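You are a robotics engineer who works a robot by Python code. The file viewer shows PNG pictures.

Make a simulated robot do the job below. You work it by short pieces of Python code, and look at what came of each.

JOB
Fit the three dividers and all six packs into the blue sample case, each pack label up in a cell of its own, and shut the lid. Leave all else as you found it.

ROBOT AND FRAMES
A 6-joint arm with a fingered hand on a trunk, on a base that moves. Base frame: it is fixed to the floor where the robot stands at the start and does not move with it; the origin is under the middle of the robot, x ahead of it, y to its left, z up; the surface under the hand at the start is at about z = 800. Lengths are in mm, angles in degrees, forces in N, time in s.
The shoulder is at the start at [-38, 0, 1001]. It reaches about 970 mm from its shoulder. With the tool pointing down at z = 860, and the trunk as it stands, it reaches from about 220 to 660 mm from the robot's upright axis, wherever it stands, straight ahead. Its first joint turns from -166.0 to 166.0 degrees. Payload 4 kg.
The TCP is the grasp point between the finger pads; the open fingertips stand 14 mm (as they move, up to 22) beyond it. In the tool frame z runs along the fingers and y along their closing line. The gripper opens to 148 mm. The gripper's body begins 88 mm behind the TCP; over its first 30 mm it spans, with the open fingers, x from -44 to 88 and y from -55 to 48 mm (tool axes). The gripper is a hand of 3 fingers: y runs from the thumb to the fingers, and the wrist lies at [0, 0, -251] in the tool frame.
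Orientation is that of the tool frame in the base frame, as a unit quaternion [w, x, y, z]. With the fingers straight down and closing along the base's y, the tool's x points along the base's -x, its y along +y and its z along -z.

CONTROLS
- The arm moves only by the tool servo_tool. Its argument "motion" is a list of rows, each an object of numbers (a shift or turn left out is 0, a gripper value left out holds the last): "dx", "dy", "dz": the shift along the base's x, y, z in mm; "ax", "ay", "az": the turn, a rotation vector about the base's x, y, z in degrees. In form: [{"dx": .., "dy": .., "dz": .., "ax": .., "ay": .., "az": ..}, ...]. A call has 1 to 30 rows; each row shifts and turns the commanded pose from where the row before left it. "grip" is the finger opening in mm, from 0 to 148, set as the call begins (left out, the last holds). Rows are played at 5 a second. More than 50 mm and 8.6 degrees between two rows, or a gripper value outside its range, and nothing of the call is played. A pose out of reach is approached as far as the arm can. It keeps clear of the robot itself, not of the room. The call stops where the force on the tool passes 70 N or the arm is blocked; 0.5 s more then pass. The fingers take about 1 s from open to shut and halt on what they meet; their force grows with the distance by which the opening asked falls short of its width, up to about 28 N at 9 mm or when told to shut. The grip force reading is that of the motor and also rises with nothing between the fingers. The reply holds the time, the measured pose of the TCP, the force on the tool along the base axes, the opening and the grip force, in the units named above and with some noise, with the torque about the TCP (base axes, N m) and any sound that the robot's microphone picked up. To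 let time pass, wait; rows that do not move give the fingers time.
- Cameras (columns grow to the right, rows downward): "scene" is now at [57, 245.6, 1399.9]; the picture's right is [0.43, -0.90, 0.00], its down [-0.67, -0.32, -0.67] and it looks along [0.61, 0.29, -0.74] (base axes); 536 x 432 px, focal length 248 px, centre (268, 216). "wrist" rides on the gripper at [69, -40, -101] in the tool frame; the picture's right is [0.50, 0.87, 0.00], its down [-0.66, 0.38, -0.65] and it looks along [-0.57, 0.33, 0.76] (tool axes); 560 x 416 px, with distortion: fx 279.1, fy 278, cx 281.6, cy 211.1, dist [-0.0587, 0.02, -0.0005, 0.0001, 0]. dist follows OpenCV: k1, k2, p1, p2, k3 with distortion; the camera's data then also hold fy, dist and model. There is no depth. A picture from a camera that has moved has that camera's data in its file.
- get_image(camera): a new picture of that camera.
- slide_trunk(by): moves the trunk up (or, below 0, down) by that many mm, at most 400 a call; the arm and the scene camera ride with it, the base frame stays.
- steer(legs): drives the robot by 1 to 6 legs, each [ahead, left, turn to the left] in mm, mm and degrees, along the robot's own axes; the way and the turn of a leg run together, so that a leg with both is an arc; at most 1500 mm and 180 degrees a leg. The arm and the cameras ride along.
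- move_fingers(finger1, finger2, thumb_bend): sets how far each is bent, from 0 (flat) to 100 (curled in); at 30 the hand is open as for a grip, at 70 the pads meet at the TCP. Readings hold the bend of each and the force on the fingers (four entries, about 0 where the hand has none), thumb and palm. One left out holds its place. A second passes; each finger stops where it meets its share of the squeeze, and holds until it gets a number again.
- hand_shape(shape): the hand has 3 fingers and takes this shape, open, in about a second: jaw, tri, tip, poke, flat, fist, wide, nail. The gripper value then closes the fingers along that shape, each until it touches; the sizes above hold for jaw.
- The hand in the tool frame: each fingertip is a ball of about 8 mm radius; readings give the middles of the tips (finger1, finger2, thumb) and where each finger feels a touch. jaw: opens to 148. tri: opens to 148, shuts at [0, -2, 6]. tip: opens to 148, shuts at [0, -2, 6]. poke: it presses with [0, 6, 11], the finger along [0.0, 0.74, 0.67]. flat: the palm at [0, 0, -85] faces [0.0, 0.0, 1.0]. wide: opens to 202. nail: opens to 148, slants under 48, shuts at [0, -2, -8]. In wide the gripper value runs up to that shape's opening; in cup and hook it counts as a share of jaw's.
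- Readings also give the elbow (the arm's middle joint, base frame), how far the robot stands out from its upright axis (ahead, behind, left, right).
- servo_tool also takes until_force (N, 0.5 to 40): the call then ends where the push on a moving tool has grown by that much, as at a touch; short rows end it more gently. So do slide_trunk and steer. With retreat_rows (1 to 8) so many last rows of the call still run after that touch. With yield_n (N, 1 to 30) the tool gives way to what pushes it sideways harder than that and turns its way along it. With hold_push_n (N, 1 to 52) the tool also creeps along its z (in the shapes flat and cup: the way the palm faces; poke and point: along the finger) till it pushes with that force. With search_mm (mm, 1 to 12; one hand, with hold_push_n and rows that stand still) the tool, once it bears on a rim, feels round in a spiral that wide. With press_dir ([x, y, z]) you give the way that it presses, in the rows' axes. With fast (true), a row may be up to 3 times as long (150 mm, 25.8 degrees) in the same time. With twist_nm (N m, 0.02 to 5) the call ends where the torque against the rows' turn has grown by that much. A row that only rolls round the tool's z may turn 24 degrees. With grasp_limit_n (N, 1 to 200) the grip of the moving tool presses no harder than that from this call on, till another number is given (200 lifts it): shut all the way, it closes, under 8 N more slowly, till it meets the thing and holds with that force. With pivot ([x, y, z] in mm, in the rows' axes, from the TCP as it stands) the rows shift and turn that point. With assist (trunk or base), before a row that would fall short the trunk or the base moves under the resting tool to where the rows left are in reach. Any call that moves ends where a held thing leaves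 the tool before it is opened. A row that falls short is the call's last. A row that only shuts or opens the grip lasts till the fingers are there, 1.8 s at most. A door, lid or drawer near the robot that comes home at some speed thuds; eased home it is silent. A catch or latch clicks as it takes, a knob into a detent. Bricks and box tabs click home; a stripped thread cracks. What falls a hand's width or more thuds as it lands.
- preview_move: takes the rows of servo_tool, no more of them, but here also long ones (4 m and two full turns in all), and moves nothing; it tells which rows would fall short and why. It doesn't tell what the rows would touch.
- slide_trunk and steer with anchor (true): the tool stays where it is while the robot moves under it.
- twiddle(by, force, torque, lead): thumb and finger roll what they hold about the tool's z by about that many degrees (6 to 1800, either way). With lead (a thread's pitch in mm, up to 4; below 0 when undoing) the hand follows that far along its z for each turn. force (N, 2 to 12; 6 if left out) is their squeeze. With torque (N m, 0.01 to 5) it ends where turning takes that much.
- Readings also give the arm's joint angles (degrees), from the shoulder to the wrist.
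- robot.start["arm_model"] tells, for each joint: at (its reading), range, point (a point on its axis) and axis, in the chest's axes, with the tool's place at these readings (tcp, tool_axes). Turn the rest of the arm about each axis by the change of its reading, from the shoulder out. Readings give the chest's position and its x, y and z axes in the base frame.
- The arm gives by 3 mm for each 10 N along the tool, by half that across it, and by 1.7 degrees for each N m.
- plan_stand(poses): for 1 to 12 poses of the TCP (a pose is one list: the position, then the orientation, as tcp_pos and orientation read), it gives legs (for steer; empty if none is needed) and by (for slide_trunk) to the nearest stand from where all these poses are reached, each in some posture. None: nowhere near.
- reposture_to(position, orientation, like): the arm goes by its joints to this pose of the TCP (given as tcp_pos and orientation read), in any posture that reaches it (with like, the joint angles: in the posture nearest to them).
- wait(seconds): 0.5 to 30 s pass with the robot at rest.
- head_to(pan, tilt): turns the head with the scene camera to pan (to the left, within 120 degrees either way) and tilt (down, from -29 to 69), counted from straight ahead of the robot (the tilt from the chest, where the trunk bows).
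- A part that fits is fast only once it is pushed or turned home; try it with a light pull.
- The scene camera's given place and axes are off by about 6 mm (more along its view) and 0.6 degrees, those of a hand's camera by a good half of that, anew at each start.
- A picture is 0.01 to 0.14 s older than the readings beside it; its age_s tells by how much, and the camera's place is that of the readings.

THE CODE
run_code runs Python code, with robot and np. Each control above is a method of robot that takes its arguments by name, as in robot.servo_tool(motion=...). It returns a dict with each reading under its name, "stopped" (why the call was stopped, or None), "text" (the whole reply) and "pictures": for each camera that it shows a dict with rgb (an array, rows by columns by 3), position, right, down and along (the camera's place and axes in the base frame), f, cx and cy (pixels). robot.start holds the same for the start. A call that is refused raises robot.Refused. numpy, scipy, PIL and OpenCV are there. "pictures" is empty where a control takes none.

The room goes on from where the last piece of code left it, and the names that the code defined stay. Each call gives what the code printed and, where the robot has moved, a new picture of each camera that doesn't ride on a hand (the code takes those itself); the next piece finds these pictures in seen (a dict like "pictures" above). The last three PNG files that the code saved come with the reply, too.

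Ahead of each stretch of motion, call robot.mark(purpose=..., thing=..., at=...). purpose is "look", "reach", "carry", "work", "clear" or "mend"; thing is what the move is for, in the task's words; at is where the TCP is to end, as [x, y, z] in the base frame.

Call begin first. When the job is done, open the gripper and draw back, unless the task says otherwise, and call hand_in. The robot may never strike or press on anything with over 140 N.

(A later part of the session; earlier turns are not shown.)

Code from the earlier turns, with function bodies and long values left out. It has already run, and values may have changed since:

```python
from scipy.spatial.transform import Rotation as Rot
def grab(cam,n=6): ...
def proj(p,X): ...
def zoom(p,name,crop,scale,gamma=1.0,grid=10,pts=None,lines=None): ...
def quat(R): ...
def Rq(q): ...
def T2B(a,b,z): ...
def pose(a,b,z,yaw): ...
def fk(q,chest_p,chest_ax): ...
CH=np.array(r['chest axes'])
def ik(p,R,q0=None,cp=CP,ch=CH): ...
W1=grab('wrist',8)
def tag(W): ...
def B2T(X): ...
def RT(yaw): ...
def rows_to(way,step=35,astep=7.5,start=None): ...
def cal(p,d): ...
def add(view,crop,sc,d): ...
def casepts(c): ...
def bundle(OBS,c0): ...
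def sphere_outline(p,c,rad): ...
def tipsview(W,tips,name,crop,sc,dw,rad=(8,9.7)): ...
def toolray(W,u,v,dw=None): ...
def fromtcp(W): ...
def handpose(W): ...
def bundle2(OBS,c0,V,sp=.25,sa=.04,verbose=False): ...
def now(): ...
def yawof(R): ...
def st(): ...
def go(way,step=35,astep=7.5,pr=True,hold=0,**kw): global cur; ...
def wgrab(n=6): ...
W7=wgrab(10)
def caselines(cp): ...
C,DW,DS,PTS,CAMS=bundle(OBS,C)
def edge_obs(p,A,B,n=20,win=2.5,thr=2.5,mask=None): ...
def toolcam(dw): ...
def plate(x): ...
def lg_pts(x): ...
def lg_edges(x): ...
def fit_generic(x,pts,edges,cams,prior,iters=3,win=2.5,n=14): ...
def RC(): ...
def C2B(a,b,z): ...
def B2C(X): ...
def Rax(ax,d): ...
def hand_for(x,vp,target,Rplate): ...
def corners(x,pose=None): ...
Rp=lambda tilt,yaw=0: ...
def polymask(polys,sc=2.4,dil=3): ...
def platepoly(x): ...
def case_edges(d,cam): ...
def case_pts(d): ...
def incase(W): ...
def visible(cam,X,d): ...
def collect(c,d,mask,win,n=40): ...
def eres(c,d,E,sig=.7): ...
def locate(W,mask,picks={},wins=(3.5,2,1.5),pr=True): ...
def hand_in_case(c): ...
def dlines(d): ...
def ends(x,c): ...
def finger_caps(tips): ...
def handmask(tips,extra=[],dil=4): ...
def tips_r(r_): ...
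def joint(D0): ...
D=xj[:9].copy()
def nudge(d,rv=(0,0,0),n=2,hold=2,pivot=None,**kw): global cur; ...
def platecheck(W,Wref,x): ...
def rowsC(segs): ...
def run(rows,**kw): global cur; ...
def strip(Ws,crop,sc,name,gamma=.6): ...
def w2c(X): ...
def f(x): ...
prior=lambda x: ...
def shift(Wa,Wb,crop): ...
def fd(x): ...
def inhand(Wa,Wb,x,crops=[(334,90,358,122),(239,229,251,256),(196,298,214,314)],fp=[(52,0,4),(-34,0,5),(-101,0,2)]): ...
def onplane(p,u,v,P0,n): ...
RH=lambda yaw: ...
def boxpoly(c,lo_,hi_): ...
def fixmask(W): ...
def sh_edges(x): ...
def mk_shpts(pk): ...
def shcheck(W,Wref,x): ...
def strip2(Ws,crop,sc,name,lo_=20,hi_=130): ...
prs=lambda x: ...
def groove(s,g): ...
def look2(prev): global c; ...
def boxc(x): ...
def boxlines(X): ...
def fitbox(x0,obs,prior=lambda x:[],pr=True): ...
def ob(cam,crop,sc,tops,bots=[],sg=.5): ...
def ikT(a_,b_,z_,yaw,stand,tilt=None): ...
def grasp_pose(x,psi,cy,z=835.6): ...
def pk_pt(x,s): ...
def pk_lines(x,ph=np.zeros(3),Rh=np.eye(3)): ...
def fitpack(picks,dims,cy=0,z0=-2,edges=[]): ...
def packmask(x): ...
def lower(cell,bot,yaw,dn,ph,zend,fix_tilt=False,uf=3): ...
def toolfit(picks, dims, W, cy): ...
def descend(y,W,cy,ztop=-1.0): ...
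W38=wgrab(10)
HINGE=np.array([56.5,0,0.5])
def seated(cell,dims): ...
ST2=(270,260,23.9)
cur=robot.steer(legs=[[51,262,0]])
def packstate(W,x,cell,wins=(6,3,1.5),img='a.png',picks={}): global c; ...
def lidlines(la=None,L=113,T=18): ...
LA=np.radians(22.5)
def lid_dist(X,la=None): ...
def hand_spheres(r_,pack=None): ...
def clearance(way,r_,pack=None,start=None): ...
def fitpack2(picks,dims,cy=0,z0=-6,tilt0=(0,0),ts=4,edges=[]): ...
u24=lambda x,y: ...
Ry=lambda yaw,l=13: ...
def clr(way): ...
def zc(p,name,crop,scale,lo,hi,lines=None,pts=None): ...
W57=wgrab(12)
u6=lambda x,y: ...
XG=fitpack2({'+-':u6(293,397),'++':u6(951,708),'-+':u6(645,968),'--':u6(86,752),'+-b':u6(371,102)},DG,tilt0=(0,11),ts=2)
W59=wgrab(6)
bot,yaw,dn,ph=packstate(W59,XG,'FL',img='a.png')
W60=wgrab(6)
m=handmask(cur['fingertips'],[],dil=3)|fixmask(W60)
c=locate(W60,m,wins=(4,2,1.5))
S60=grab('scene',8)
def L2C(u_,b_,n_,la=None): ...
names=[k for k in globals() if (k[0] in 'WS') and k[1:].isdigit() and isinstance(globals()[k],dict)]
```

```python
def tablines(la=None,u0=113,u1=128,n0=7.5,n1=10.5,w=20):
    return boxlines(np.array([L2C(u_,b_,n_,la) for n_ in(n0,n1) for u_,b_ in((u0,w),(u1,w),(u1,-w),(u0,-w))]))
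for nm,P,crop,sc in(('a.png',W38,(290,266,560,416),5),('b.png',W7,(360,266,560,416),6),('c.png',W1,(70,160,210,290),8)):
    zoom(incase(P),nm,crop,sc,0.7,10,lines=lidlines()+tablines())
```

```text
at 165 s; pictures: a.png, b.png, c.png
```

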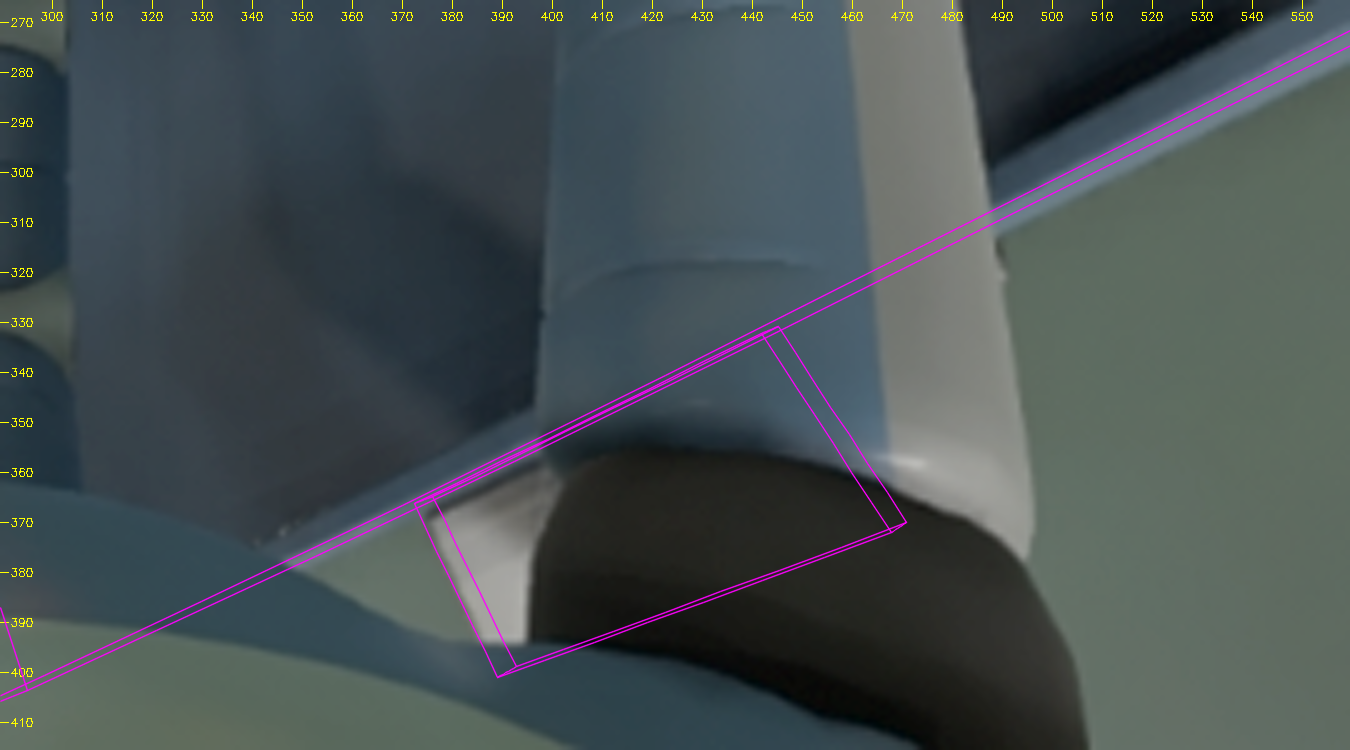

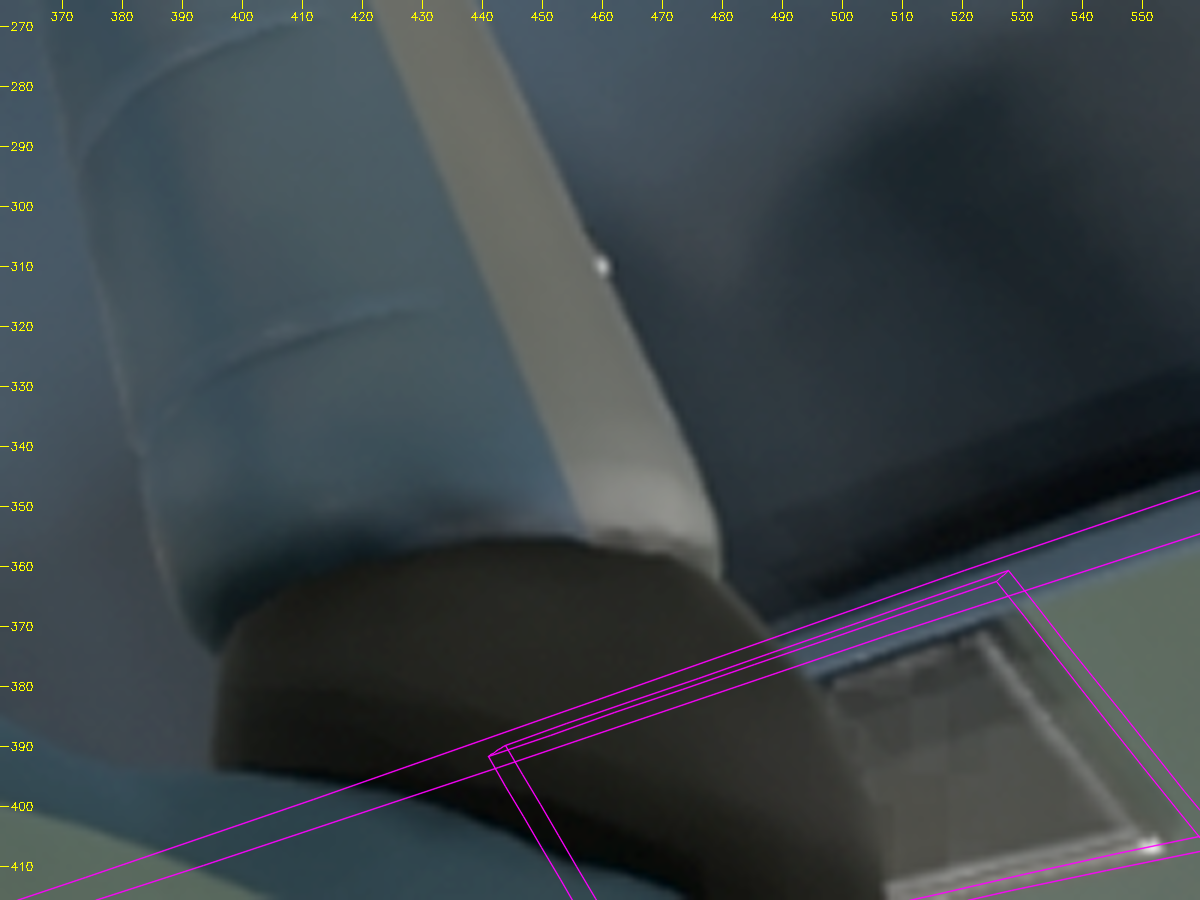

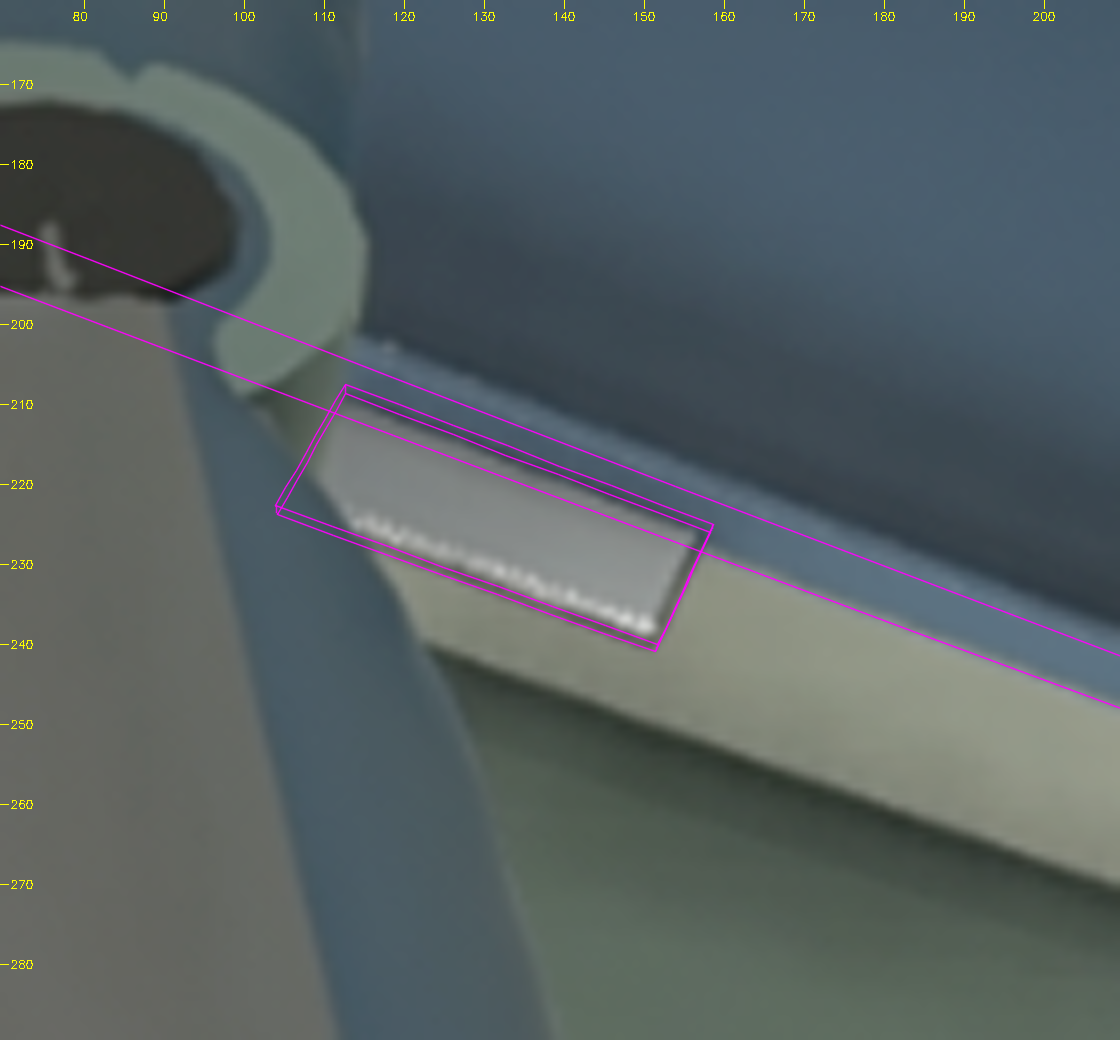

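```python
TAB=[113,127.5,8.5,12.5,18.5]
def lidq(X,ph_):
    la=-np.radians(ph_);u=np.array([np.sin(la),0,np.cos(la)]);n=np.array([np.cos(la),0,-np.sin(la)])
    d=X-HINGE;return np.stack([d@u,d[...,1],d@n],-1)
def bdist(q,lo_,hi_): return np.linalg.norm(np.maximum(0,np.maximum(np.array(lo_)-q,q-np.array(hi_))),axis=-1)
def ldist(X,ph_):
    q=lidq(X,ph_)
    return np.min([bdist(q,[0,-105,14],[113,105,18]),bdist(q,[109,-105,0],[113,105,18]),bdist(q,[TAB[0],-TAB[4],TAB[2]],[TAB[1],TAB[4],TAB[3]])],0)
def fsph(r_):
    out=[]
    for t in tips_r(r_):
        S=[]
        for A_,ra,B_,rb in finger_caps([t]):
            for s in np.linspace(0,1,9): S.append([*(A_+(B_-A_)*s),ra+(rb-ra)*s])
        out.append(np.array(S))
    return out
def RL(th):  # case-frame rotation, thumb in front, pitched th toward the back
    t=np.radians(th);z=np.array([np.sin(t),0,-np.cos(t)]);y=np.array([np.cos(t),0,np.sin(t)]);return np.c_[np.cross(y,z),y,z]
def lidpose(ph_,th,rho,r_,nf=26.5,uf=None):
    L=1.5*r_;dl=np.radians(ph_-th);nt=nf-L*np.cos(dl)
    if uf is None: uf=np.sqrt(rho**2-nt**2)-L*np.sin(dl)
    F=L2C(uf,0,nf,-np.radians(ph_));R=RL(th)
    return F-R@np.array([0,r_/2,6]),R,uf
def cage(pc,Rc,r_,ph0):
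    S=fsph(r_);X=[pc+s[:,:3]@Rc.T for s in S]
    fd=lambda ph_:min((ldist(X[i],ph_)-S[i][:,3]).min() for i in(0,1));td=lambda ph_:(ldist(X[2],ph_)-S[2][:,3]).min()
    g=np.arange(ph0+6,ph0-25,-.25);lo=next((x for x in g if fd(x)<0),None)
    g=np.arange(ph0-6,ph0+40,.25);hi=next((x for x in g if td(x)<0),None)
    XA=np.vstack(X);rr=np.concatenate([s[:,3] for s in S])
    body=(np.minimum(bdist(XA,[-55,-105,-28],[55,105,0]),bdist(XA,[-49,-99,0],[49,99,12.7]))-rr).min()
    return lo,hi,round(body,1),round((XA[:,2]-rr).min()+27.6,1)
r_=33
PH=[-22,-12,-2,8,18,30,42,54,66,78,85,90]
thf=lambda ph_:np.interp(ph_,[-22,14,34,90],[-12,-11,-2,40])
rhof=lambda ph_:np.interp(ph_,[-22,-12,-2,8,20,70,90],[102,109,116,121,123,123.5,125])
for ph_ in PH:
    pc,Rc,uf=lidpose(ph_,thf(ph_),rhof(ph_),r_)
    print(ph_,round(thf(ph_),1),np.round(pc,1),'uf %.1f'%uf,cage(pc,Rc,r_,ph_))
print(np.round(RC()@RL(0)-RH(-90),3))
```

```text
-22 -12.0 [106.7   0.  100.1] uf 108.1 (np.float64(-21.75), np.float64(-13.0), np.float64(83.2), np.float64(109.9))
-12 -11.7 [ 89.7   0.  108.7] uf 106.8 (np.float64(-12.25), np.float64(-4.25), np.float64(88.6), np.float64(118.5))
-2 -11.4 [ 71.7   0.  114.4] uf 105.7 (np.float64(-2.0), np.float64(5.25), np.float64(91.4), np.float64(124.3))
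8 -11.2 [ 53.4   0.  115.3] uf 103.0 (np.float64(7.75), np.float64(16.25), np.float64(87.0), np.float64(125.3))
18 -9.2 [ 35.8   0.  111.2] uf 98.8 (np.float64(17.75), np.float64(25.25), np.float64(81.5), np.float64(121.7))
30 -3.8 [ 16.    0.  102.8] uf 94.7 (np.float64(29.75), np.float64(35.75), np.float64(74.6), np.float64(114.9))
42 4.0 [-2.3  0.  91.5] uf 92.1 (np.float64(41.75), np.float64(46.5), np.float64(62.0), np.float64(102.3))
54 13.0 [-18.5   0.   77.2] uf 90.4 (np.float64(53.75), np.float64(57.5), np.float64(42.7), np.float64(83.0))
66 22.0 [-31.3   0.   60.2] uf 88.7 (np.float64(66.0), np.float64(68.5), np.float64(22.9), np.float64(61.4))
78 31.0 [-41.    0.   41.3] uf 87.7 (np.float64(78.0), np.float64(79.75), np.float64(9.9), np.float64(38.3))
85 36.2 [-45.    0.   29.6] uf 87.3 (np.float64(84.75), np.float64(86.25), np.float64(5.5), np.float64(24.3))
90 40.0 [-47.   0.  21.] uf 87.0 (np.float64(89.75), np.float64(90.75), np.float64(4.9), np.float64(14.3))
[[ 0.  0.  0.]
 [ 0. -0.  0.]
 [ 0.  0.  0.]]
at 165 s; pictures: none, as the robot has not moved
```

```python
thf=lambda ph_:np.interp(ph_,[-22,14,34,90],[-12,-11,-2,42])
toB=lambda pc,Rc:(C2B(pc[0],pc[1],C[5]+pc[2]),RC()@Rc)
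p,R=now()
pc0,Rc0,_=lidpose(-22,-12,101,33,nf=31)
uvec=np.array([np.sin(LA),0,np.cos(LA)])
print(pc0,cage(pc0,Rc0,33,-24))
hov=np.array([116,0,150.])
def slerp(R0,R1,s): return Rot.from_rotvec(Rot.from_matrix(R1@R0.T).as_rotvec()*s).as_matrix()@R0
RHV=RC()@Rc0
wayA=[(p+RC()@[0,1,22],R,12),(C2B(-12,62,C[5]+100),slerp(R,RHV,.3),32),(C2B(35,28,C[5]+150),slerp(R,RHV,.65),38),(C2B(85,5,C[5]+160),slerp(R,RHV,.92),32),(toB(hov,Rc0)[0],RHV,20)]
print(clearance(wayA,40))
wayB=[toB(pc0,Rc0)+(14,)]
print(clearance(wayB,33,start=wayA[-1][:2]))
wayC=[toB(*lidpose(x,thf(x),rhof(x),33)[:2])+(50,) for x in [-16,-8,0,8,16,24,32,41,50,59,68,76,82,86,89]]
rows=rows_to([wayA[-1][:2]+(400,)]+wayB+wayC,astep=90,start=now());print(len(rows))
print(robot.preview_move(motion=rows)['text'])
print(robot.preview_move(motion=rows_to(wayA,start=now()))['text'])
print(robot.start['arm_model'])
```

```text
[110.8   0.   98.3] (np.float64(-24.25), np.float64(-15.25), np.float64(82.6), np.float64(108.1))
wall [284.4, 258.7, 194.3, 130.9, 96.0]
[50.5, 58.2, 47.0, 25.9, 22.3]
wall [96.0]
[0.2]
20
would fall short: row 19, 20 (row 19: joint 3 at its end (1 is at the shoulder); short by 4.0 mm and 2.0 degrees; no clear posture reaches the last pose from here; it does with the base 0.0 mm ahead and 100.0 to the left; it does with the tool turned by [-6.0, 14.0, 0.0] degrees about the base axes; with assist the robot looks for a place from which the rows are in reach)
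fingertips at the last pose, as now bent (base frame): [[502.0, 360.0, 859.0], [527.0, 298.0, 859.0], [474.0, 312.0, 822.0]]
every row is in reach
fingertips at the last pose, as now bent (base frame): [[651.0, 424.0, 969.0], [677.0, 362.0, 969.0], [613.0, 371.0, 982.0]]
{'at': [-22.53, 3.1, 0.0, 99.37, -4.67, 67.13, -66.03], 'range': [[-164.0, 164.0], [-84.0, 118.0], [0.0, 0.0], [2.0, 147.0], [-164.0, 164.0], [-115.0, 115.0], [-172.0, 172.0]], 'point': [[30.0, 0.0, -167.5], [30.0, 0.0, 0.0], [35.6, 2.3, 112.2], [83.8, 22.3, 371.8], [191.1, 66.8, 385.0], [403.0, 154.7, 334.3], [416.8, 154.7, 265.7]], 'axis': [[0.0, 0.0, -1.0], [-0.3831, 0.9237, 0.0], [0.0, 0.0, 0.0], [-0.3831, 0.9237, 0.0], [0.9019, 0.3741, -0.2159], [-0.3981, 0.9139, -0.0794], [0.196, 0.0002, -0.9806]], 'slides': [False, False, False, False, False, False, False], 'tcp': [452.2, 154.8, 88.5], 'tool_axes': [[-0.9806, 0.0003, -0.196], [0.0003, 1.0, 0.0002], [0.196, 0.0002, -0.9806]]}
at 165 s; pictures: scene
```

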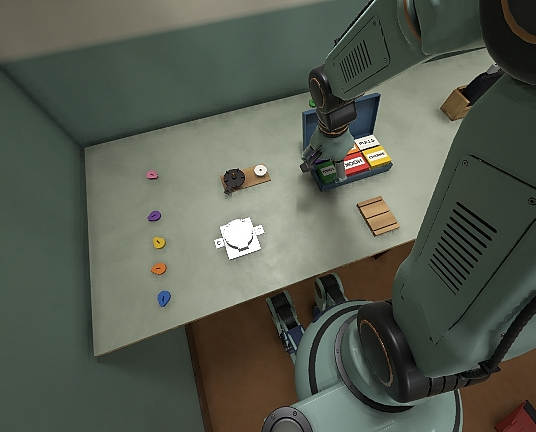

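```python
for rr,te in((36,38),(38,35),(40,33),(43,30)):
    thf=lambda ph_:np.interp(ph_,[-22,20,45,90],[-12,-12,0,te])
    PHS=[-16,-8,0,8,16,24,32,41,50,59,68,76,82,86,90,92]
    wayC=[toB(*lidpose(x,thf(x),rhof(x),rr)[:2])+(50,) for x in PHS]
    rows=rows_to([wayA[-1][:2]+(400,)]+wayB+wayC,astep=90,start=now())
    print(rr,te,robot.preview_move(motion=rows)['text'][:200])
    for x in(10,90):
        pc,Rc,uf=lidpose(x,thf(x),rhof(x),rr);print('   ',x,np.round(pc,1),round(uf),[float(v) for v in cage(pc,Rc,rr,x)])
```

```text
36 38 would fall short: row 21 (row 21: joint 3 at its end (1 is at the shoulder); short by 3.0 mm and 1.0 degrees; the last pose is in reach with the trunk moved by -50.0 mm; with assist the robot looks fo
    10 [ 49.1   0.  112. ] 99 [10.0, 20.0, 82.7, 121.5]
    90 [-43.6   0.   20.6] 82 [89.75, 91.0, 4.8, 12.9]
38 35 every row is in reach
fingertips at the last pose, as now bent (base frame): [[509.0, 363.0, 853.0], [534.0, 301.0, 853.0], [478.0, 313.0, 821.0]]
    10 [ 48.4   0.  110.5] 97 [9.75, 21.25, 81.1, 119.8]
    90 [-40.7   0.   21. ] 78 [89.75, 90.25, 4.8, 13.4]
40 33 every row is in reach
fingertips at the last pose, as now bent (base frame): [[511.0, 365.0, 853.0], [537.0, 303.0, 852.0], [479.0, 314.0, 822.0]]
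    10 [ 47.7   0.  109. ] 95 [9.75, 22.25, 79.4, 118.1]
    90 [-38.1   0.   21.1] 75 [89.75, 89.75, 4.8, 13.4]
43 30 every row is in reach
fingertips at the last pose, as now bent (base frame): [[516.0, 366.0, 852.0], [541.0, 304.0, 852.0], [482.0, 315.0, 824.0]]
    10 [ 46.8   0.  106.5] 93 [10.0, 24.0, 76.8, 115.3]
    90 [-34.1   0.   21.4] 69 [89.75, 88.75, 4.9, 13.9]
at 165 s; pictures: scene
```

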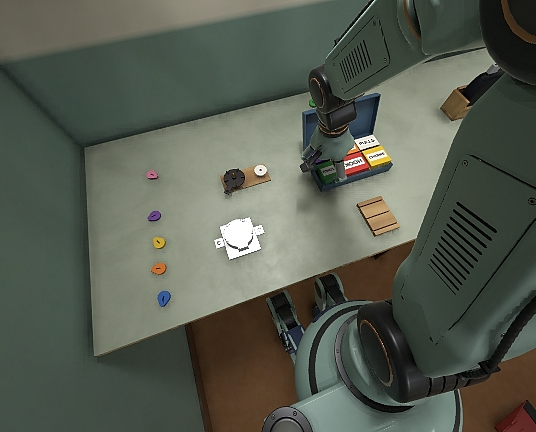

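```python
rr=35
thf=lambda ph_:np.interp(ph_,[-22,14,36,90],[-12,-11,-1,41])
psf=lambda ph_:np.interp(ph_,[25,90],[0,18])
def lidpose2(ph_,r_=35,nf=26.5,rho=None,th=None):
    pc,Rc,uf=lidpose(ph_,thf(ph_) if th is None else th,rhof(ph_) if rho is None else rho,r_,nf)
    n=np.array([np.cos(np.radians(ph_)),0,np.sin(np.radians(ph_))]);Q=Rot.from_rotvec(n*np.radians(psf(ph_))).as_matrix()
    T=pc+Rc@[0,-r_,6];return T+Q@(pc-T),Q@Rc
PHS=[-16,-8,0,8,16,24,32,41,50,59,68,76,82,86,90,92]
wayC=[toB(*lidpose2(x))+(50,) for x in PHS]
rows=rows_to([wayA[-1][:2]+(400,)]+wayB+wayC,astep=90,start=now())
print(robot.preview_move(motion=rows)['text'][:300])
cp=np.array([70.4,326.1,1006.3]);ch=np.array([[0.8968,0.3966,-0.196],[-0.4045,0.9146,0.0],[0.1793,0.0793,0.9806]])
print(CH)
ch_=ch if abs(CH[0,2]+.196)<.01 else ch.T
q=np.array([8.5,6,124,-14.4,39,5.2])
q,e=ik(*now(),q0=q,cp=cp,ch=ch_);print(np.round(q,1),e)
for w in wayA+wayB: q,e=ik(w[0],w[1],q0=q,cp=cp,ch=ch_);print(np.round(q,1),round(e,2))
for x,w in zip(PHS,wayC):
    q,e=ik(w[0],w[1],q0=q,cp=cp,ch=ch_);pc,Rc=lidpose2(x);print(x,np.round(q,1),round(e,2),np.round(pc,1),[float(v) for v in cage(pc,Rc,rr,x)])
```

```text
every row is in reach
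fingertips at the last pose, as now bent (base frame): [[488.0, 367.0, 854.0], [531.0, 316.0, 854.0], [476.0, 312.0, 817.0]]
[[ 1.   0.  -0.2]
 [ 0.   1.   0. ]
 [ 0.2  0.   1. ]]
[  8.7   5.9 124.5 -14.3  38.6   5.1] 2.338533876575377e-13
[  8.6   3.4 123.3 -13.3  42.2   3.8] 0.0
[ 12.7   2.4 114.2  -6.8  55.1  -6.6] 0.0
[ 17.6   9.5  95.   -2.5  71.4 -15.2] 0.0
[ 19.5  20.1  77.1  -0.6  82.5 -18.4] 0.0
[ 19.1  26.6  67.7  -0.1  86.4 -18.3] 0.0
[ 18.9  27.7  74.4  -0.1  78.6 -18.1] 0.0
-16 [ 19.5  24.9  78.2  -0.   77.4 -18.7] 0.0 [ 95.5   0.  105.3] [-16.0, -6.25, 86.1, 115.0]
-8 [ 20.1  22.5  81.6   0.1  76.3 -19.2] 0.0 [ 81.5   0.  110.6] [-8.25, 1.25, 90.6, 120.3]
0 [ 20.6  20.1  85.1   0.1  74.9 -19.8] 0.0 [ 67.    0.  113.8] [-0.25, 8.75, 89.3, 123.5]
8 [ 21.2  17.9  88.7   0.2  73.3 -20.5] 0.0 [ 52.6   0.  114. ] [8.0, 17.75, 85.6, 123.8]
16 [ 22.   15.6  93.    0.6  70.3 -21.3] 0.0 [ 38.9   0.  110.5] [15.75, 24.5, 80.5, 120.6]
24 [ 23.3  12.   99.3   2.2  64.3 -23.3] 0.0 [ 25.4   0.  106. ] [24.0, 31.5, 76.9, 117.2]
32 [ 25.4   9.3 104.8   6.   59.1 -28.5] 0.0 [13.   0.5 99.4] [32.0, 38.25, 70.5, 110.8]
41 [ 28.5   6.  111.8  12.4  52.  -37.6] 0.0 [-0.3  1.3 90.9] [41.0, 46.25, 61.9, 102.2]
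50 [ 32.2   3.1 119.3  22.3  44.5 -51. ] 0.0 [-12.8   2.2  80.8] [49.75, 54.75, 47.6, 87.9]
59 [ 36.1   1.5 126.2  36.   38.9 -69.1] 0.0 [-23.6   3.1  69.1] [58.75, 63.0, 32.3, 72.2]
68 [ 40.1   1.5 132.3  53.1  36.1 -91.6] 0.0 [-32.5   4.1  56. ] [67.75, 71.25, 18.2, 55.3]
76 [  43.5    2.9  137.1   69.4   36.8 -113.5] 0.0 [-39.2   5.1  43.5] [75.75, 78.75, 10.1, 39.7]
82 [  46.     5.   140.1   80.5   39.3 -129.4] 0.0 [-43.1   5.9  33.7] [81.75, 84.25, 6.8, 27.8]
86 [  47.5    6.8  141.9   87.    41.7 -139.2] 0.0 [-45.2   6.4  26.9] [85.75, 88.0, 4.7, 19.7]
90 [  48.9    9.1  143.5   92.6   44.6 -148.4] 0.0 [-46.9   6.9  20. ] [90.0, 91.75, 4.7, 11.7]
92 [  48.5    9.4  143.8   94.1   44.2 -150.1] 0.0 [-46.7   7.2  17.1] [91.75, 93.0, 2.5, 8.7]
at 165 s; pictures: scene
```

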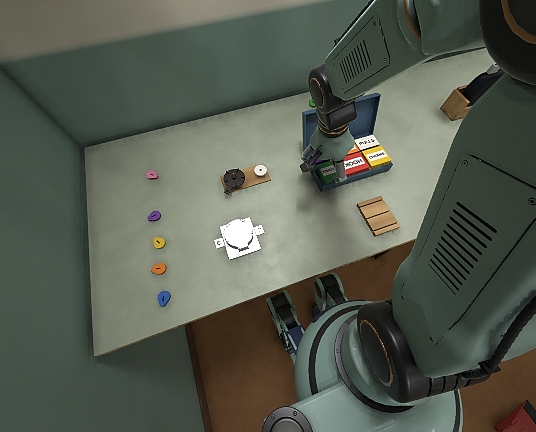

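```python
rr=37
thf=lambda ph_:np.interp(ph_,[-22,14,36,90],[-12,-11,-1,39])
psf=lambda ph_:np.interp(ph_,[25,90],[0,16])
pc0,Rc0,_=lidpose(-22,-12,101,rr,nf=32)
print(pc0,cage(pc0,Rc0,rr,-24))
hov=np.array([118,0,144.])
p,R=now()
wayA=[(p+RC()@[0,1,22],R,12),(C2B(-12,62,C[5]+100),slerp(R,RHV,.3),32),(C2B(35,28,C[5]+150),slerp(R,RHV,.65),38),(C2B(85,5,C[5]+158),slerp(R,RHV,.92),32),(toB(hov,Rc0)[0],RHV,20)]
print(clearance(wayA,38))
robot.mark(purpose='reach',thing='lid',at=toB(pc0,Rc0)[0].tolist())
go(wayA,grip=57,hold=1)
print(cur['fingertips'])
W61=wgrab(8)
zoom(incase(W61),'a.png',(0,0,560,416),2.4,0.7,20,lines=lidlines()+tablines(None,113,127.5,8.5,12.5,18.5)+dlines(D)[:1])
S61=grab('scene',8)
zoom(cal(S61,DS),'b.png',(285,70,415,200),8,0.8,10)
```

```text
[109.8   0.   98.4] (np.float64(-24.75), np.float64(-12.75), np.float64(82.1), np.float64(107.8))
wall [284.4, 258.7, 194.3, 130.9, 94.0]
[51.5, 59.2, 47.9, 24.0, 18.3]
t 168.0 stop None T [753.16, 76.95, 973.17] yaw -92.06 z [-11.95, -0.0] F [-0.8 -0.4  0.1] Tq [0.0, -0.01, -0.03] w 55.8 0.1 [0.0, 0.0, 0.1, 0.1, 0.0, 0.1] j [18.8, 27.4, 0.0, 67.0, -0.4, 86.2, -17.9]
[[32.0, 17.9, 6.5], [-31.4, 18.2, 6.1], [0.5, -37.0, 6.2]]
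at 168 s; pictures: scene, a.png, b.png
```

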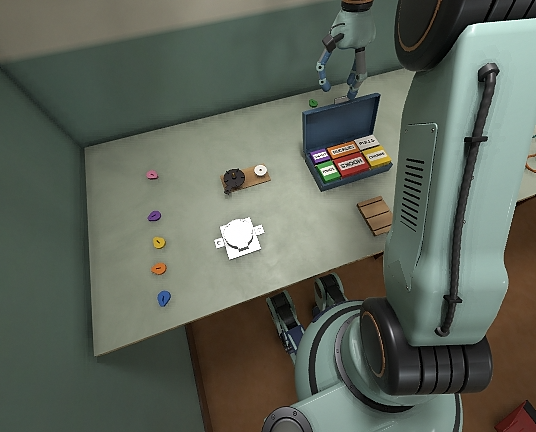

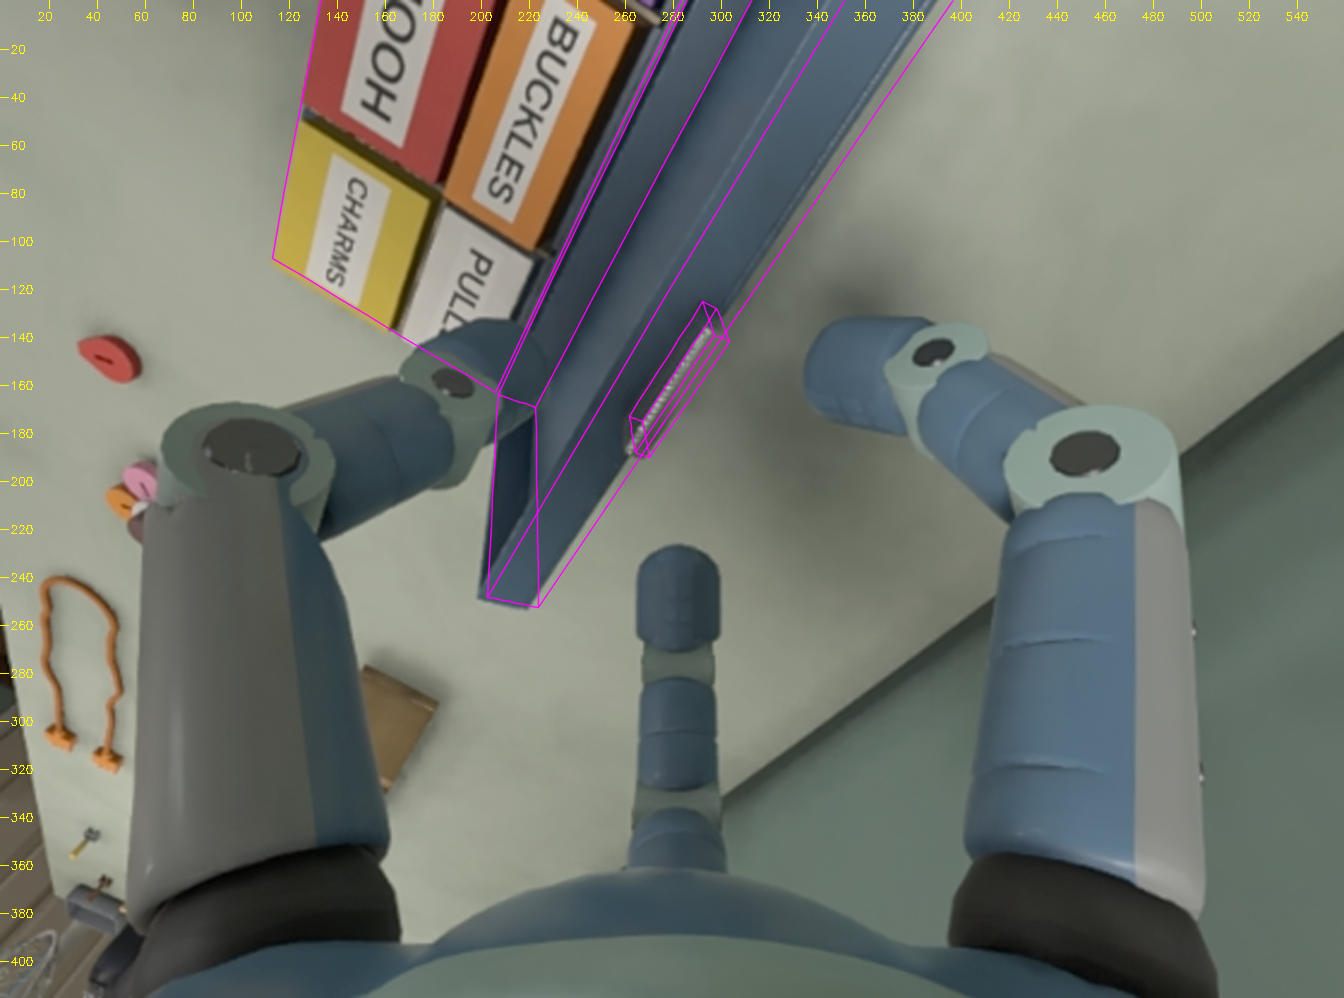

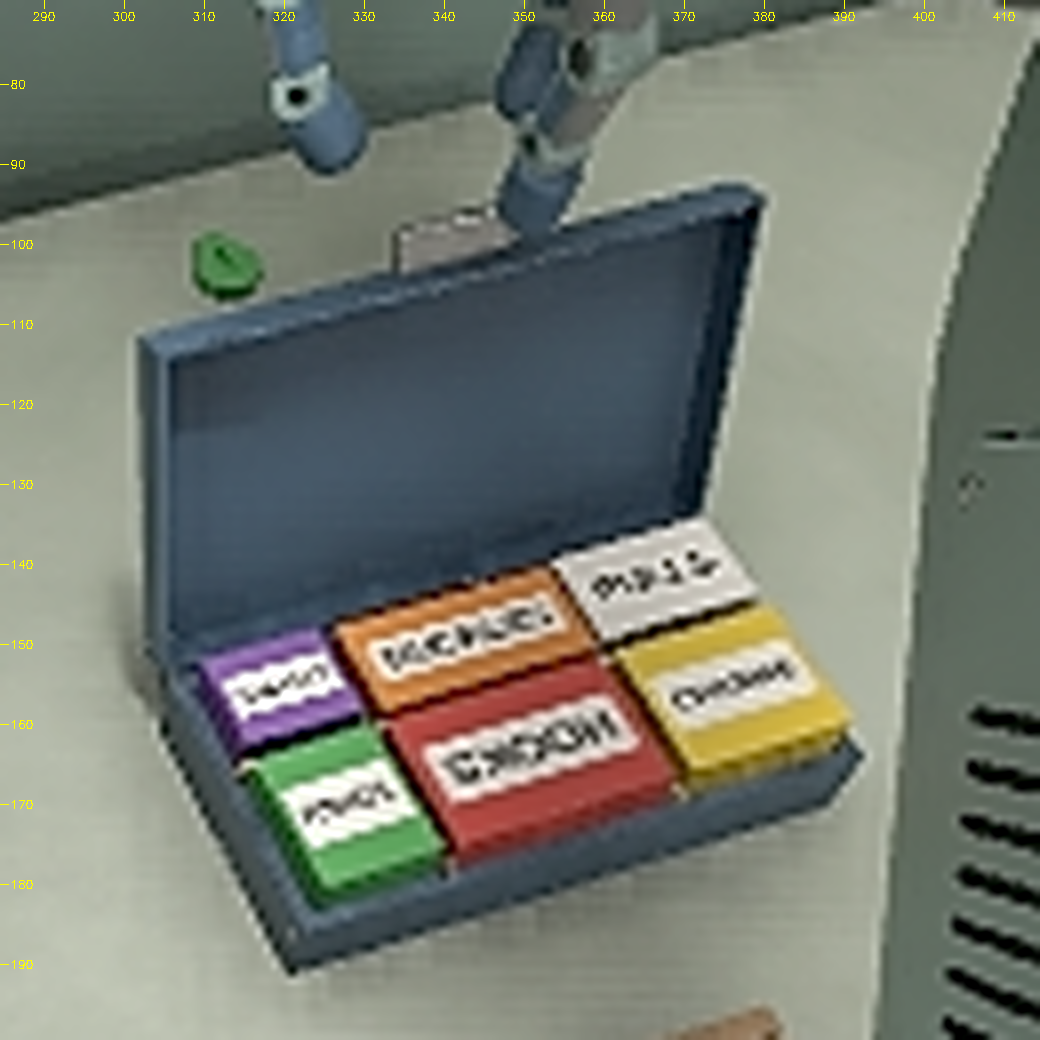

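```python
c61=incase(W61)
print(np.round(B2C(now()[0])-[0,0,C[5]],1), np.round(B2C(W61['tcp'])-[0,0,C[5]],1))
la=np.radians(21)
zoom(c61,'a.png',(190,90,330,270),6,0.7,10)
zoom(c61,'b.png',(190,90,330,270),6,0.7,10,lines=lidlines(la)+tablines(la,113,127.5,8.5,12.5,18.5))
zoom(incase(W57),'c.png',(330,230,560,416),5,0.7,10,lines=lidlines(la)+tablines(la,113,127.5,8.5,12.5,18.5))
```

```text
[120.5   1.4 146.3] [120.5   1.4 146.3]
at 168 s; pictures: a.png, b.png, c.png
```

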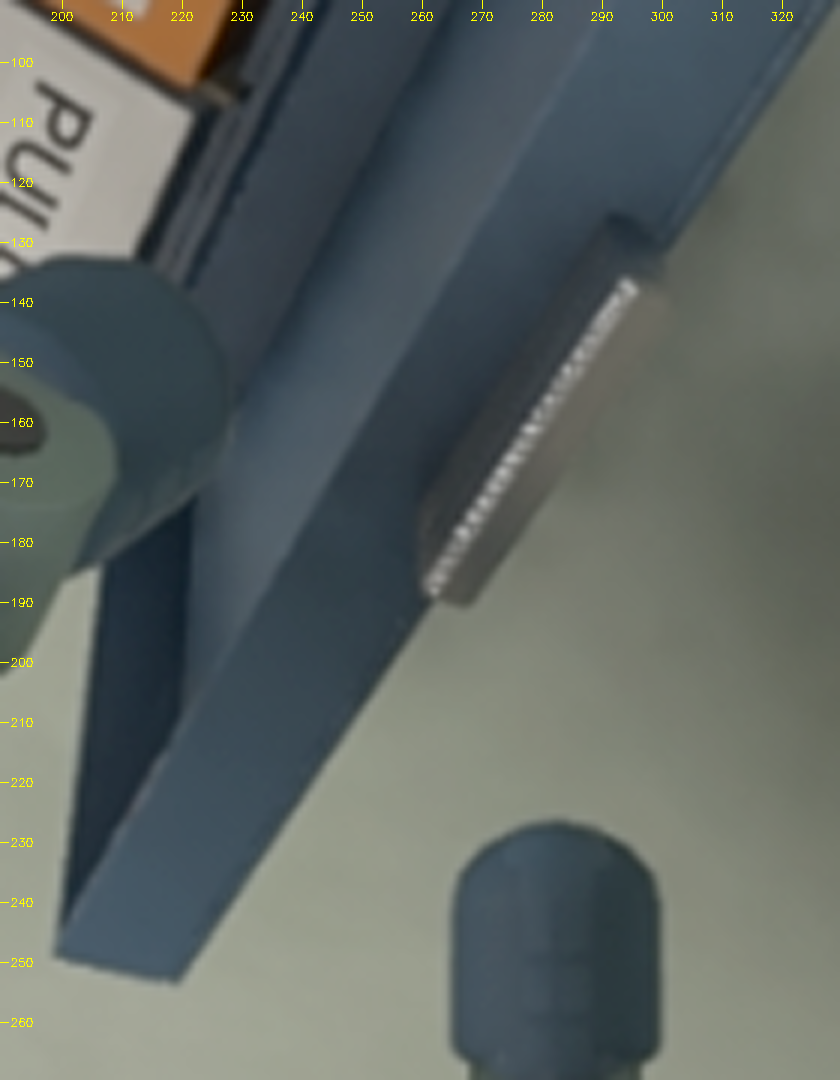

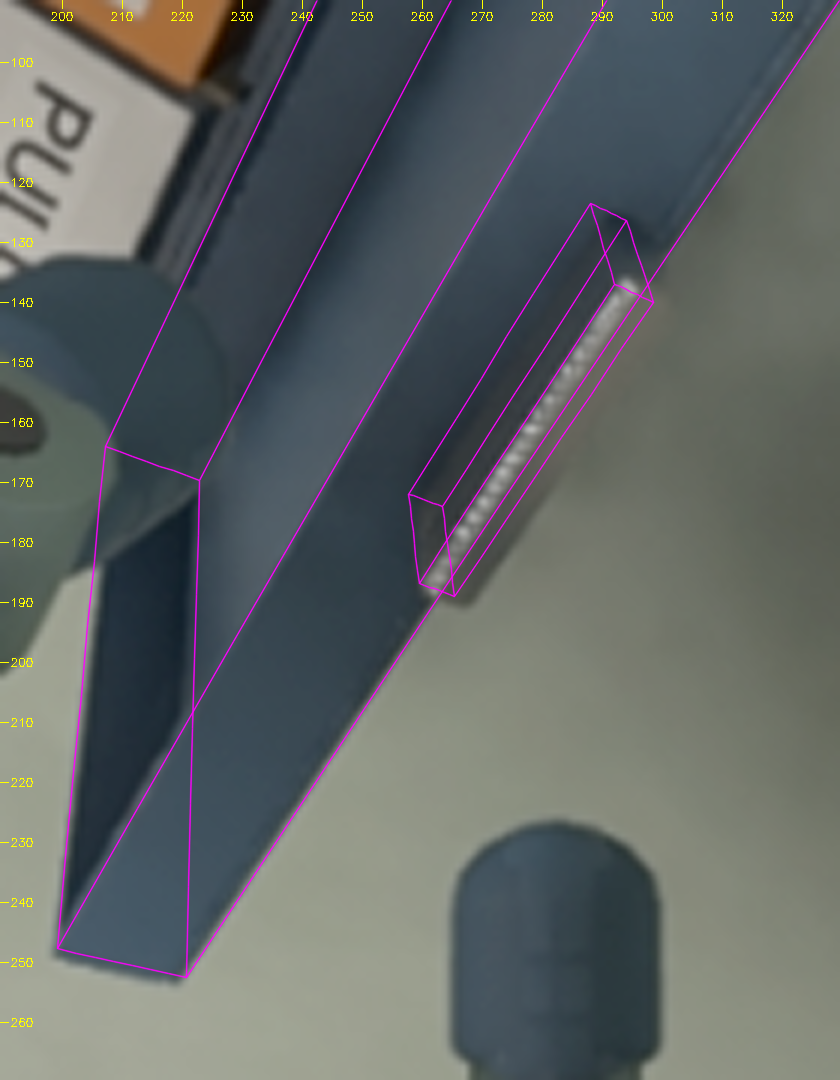

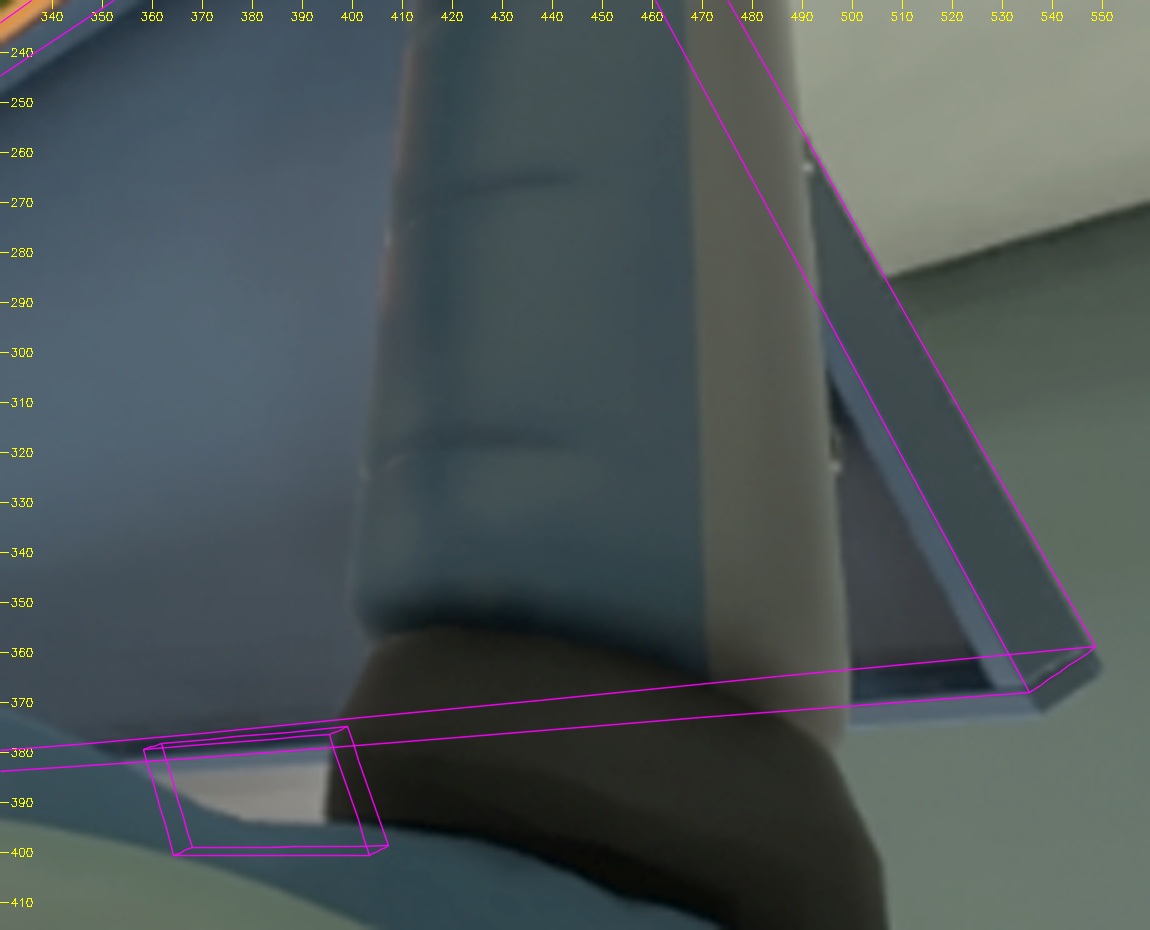

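```python
LA=np.radians(21);TAB=[115,128.5,9.5,14.5,18.5]
def ldist(X,ph_):
    q=lidq(X,ph_)
    return np.min([bdist(q,[0,-105,14],[115,105,17.3]),bdist(q,[111,-105,0],[115,105,17.3]),bdist(q,[TAB[0],-TAB[4],TAB[2]],[TAB[1],TAB[4],TAB[3]])],0)
rhof=lambda ph_:np.interp(ph_,[-22,-12,-2,8,20,70,90],[103,110,117,122,124,124.5,126])
NF=26
for x in [-16,-8,0,8,16,24,32,41,50,59,68,76,82,86,90]:
    pc,Rc=lidpose2(x,rr,NF);print(x,np.round(pc,1),[float(v) for v in cage(pc,Rc,rr,x)])
pc0,Rc0,_=lidpose(-21,-12,101.5,rr,nf=31)
S_=fsph(rr);ph_now=B2C(now()[0])-[0,0,C[5]]
print('entry',[round(float(min((ldist(ph_now+(pc0-ph_now)*s+S[:,:3]@Rc0.T,-21)-S[:,3]).min() for S in S_)),1) for s in np.linspace(0,1,8)])
go([toB(pc0,Rc0)+(13,)])
robot.mark(purpose='work',thing='lid',at=toB(*lidpose2(90,rr,NF))[0].tolist())
go([toB(*lidpose2(x,rr,NF))+(8,) for x in(-17,-11,-5)],until_force=5)
W62=wgrab(6)
zoom(incase(W62),'a.png',(0,0,560,416),2.4,0.7,20,lines=lidlines(np.radians(5),115,17.3)+tablines(np.radians(5),*TAB)+dlines(D)[:1])
print(cur['text'][:700])
```

```text
-16 [ 94.1   0.  106. ] [-16.25, -4.25, 86.8, 115.4]
-8 [ 80.    0.  110.9] [-8.25, 2.75, 91.2, 120.4]
0 [ 65.5   0.  113.6] [-0.25, 10.25, 88.8, 123.2]
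8 [ 51.2   0.  113.5] [7.75, 18.25, 84.8, 123.1]
16 [ 37.7   0.  109.7] [15.75, 26.25, 79.5, 119.6]
24 [ 24.3   0.  105. ] [23.75, 33.25, 75.7, 116.0]
32 [12.2  0.5 98.3] [31.75, 39.75, 69.3, 109.6]
41 [-0.8  1.3 89.6] [40.75, 47.75, 60.6, 100.9]
50 [-12.8   2.1  79.4] [49.75, 55.75, 46.2, 86.5]
59 [-23.2   3.   67.7] [58.75, 64.0, 31.2, 70.7]
68 [-31.7   4.1  54.7] [67.75, 72.0, 17.7, 53.9]
76 [-38.    5.   42.5] [75.75, 79.5, 10.7, 38.5]
82 [-41.7   5.8  32.8] [81.75, 84.75, 7.1, 26.6]
86 [-43.6   6.3  26.2] [85.75, 88.5, 5.7, 18.7]
90 [-45.2   6.9  19.5] [89.75, 92.25, 5.3, 10.7]
entry [23.9, 18.7, 14.4, 11.6, 9.2, 5.5, 4.5, 4.3]
t 169.1 stop None T [737.63, 74.85, 925.95] yaw -91.93 z [-11.8, 0.45] F [0.2 0.5 0.1] Tq [0.0, 0.01, -0.01] w 55.8 0.1 [0.0, 0.1, 0.1, 0.0, 0.1, 0.0] j [19.3, 27.0, 0.0, 75.6, 0.1, 78.0, -18.5]
t 170.9 stop None T [707.57, 76.31, 939.6] yaw -92.04 z [-11.66, 0.47] F [ 0.9 -0.3  0.1] Tq [-0.01, 0.04, 0.03] w 55.9 0.0 [0.5, 0.3, 0.0, 0.0, 0.0, 0.1] j [20.3, 21.7, 0.0, 82.7, 0.1, 76.1, -19.5]
{'touch': [[31.7, 11.1, 6.8], None, None]}
time: 170.9
tcp_pos: [609.2, 368.2, 938.9]
orientation: [-0.057, 0.549, 0.829, -0.085]
ft_force: [1.0, 0.1, 0.1]
torque: [-0.02, 0.03, 0.03]
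gripper_width: 55.9
gripper_force: 0.0
shape: jaw
bend: [54.0, 55.0, 55.0]
finger forces: [0.5, 0.3, 0.0, 0.0, 0.0, 0.1]
fingertips: [[32.0, 17.9, 6.5], [-30.8, 19.4, 5.4], [0.5, -37.0, 6.2]]
touch: [[31.7, 11.1, 6.8], -, -]
joint angles: [20.3, 21.7, 0.0, 82.7, 0.1, 76.1, -19.5]
elbow: [327.1, 375.5, 1296.4]
joints allow a turn about the tool's z of: [190.0, -150.0]
trunk travel left (down, up): [-150.0, 167.0]
robot x, y, heading: [131.9, 353.6, 24.0]
stands out: [551.0, 316.0, 348.0, 260.0]
chest position: [70.5, 326.1, 1006.3]
chest axes: [[0.8968,
at 171 s; pictures: scene, a.png
```

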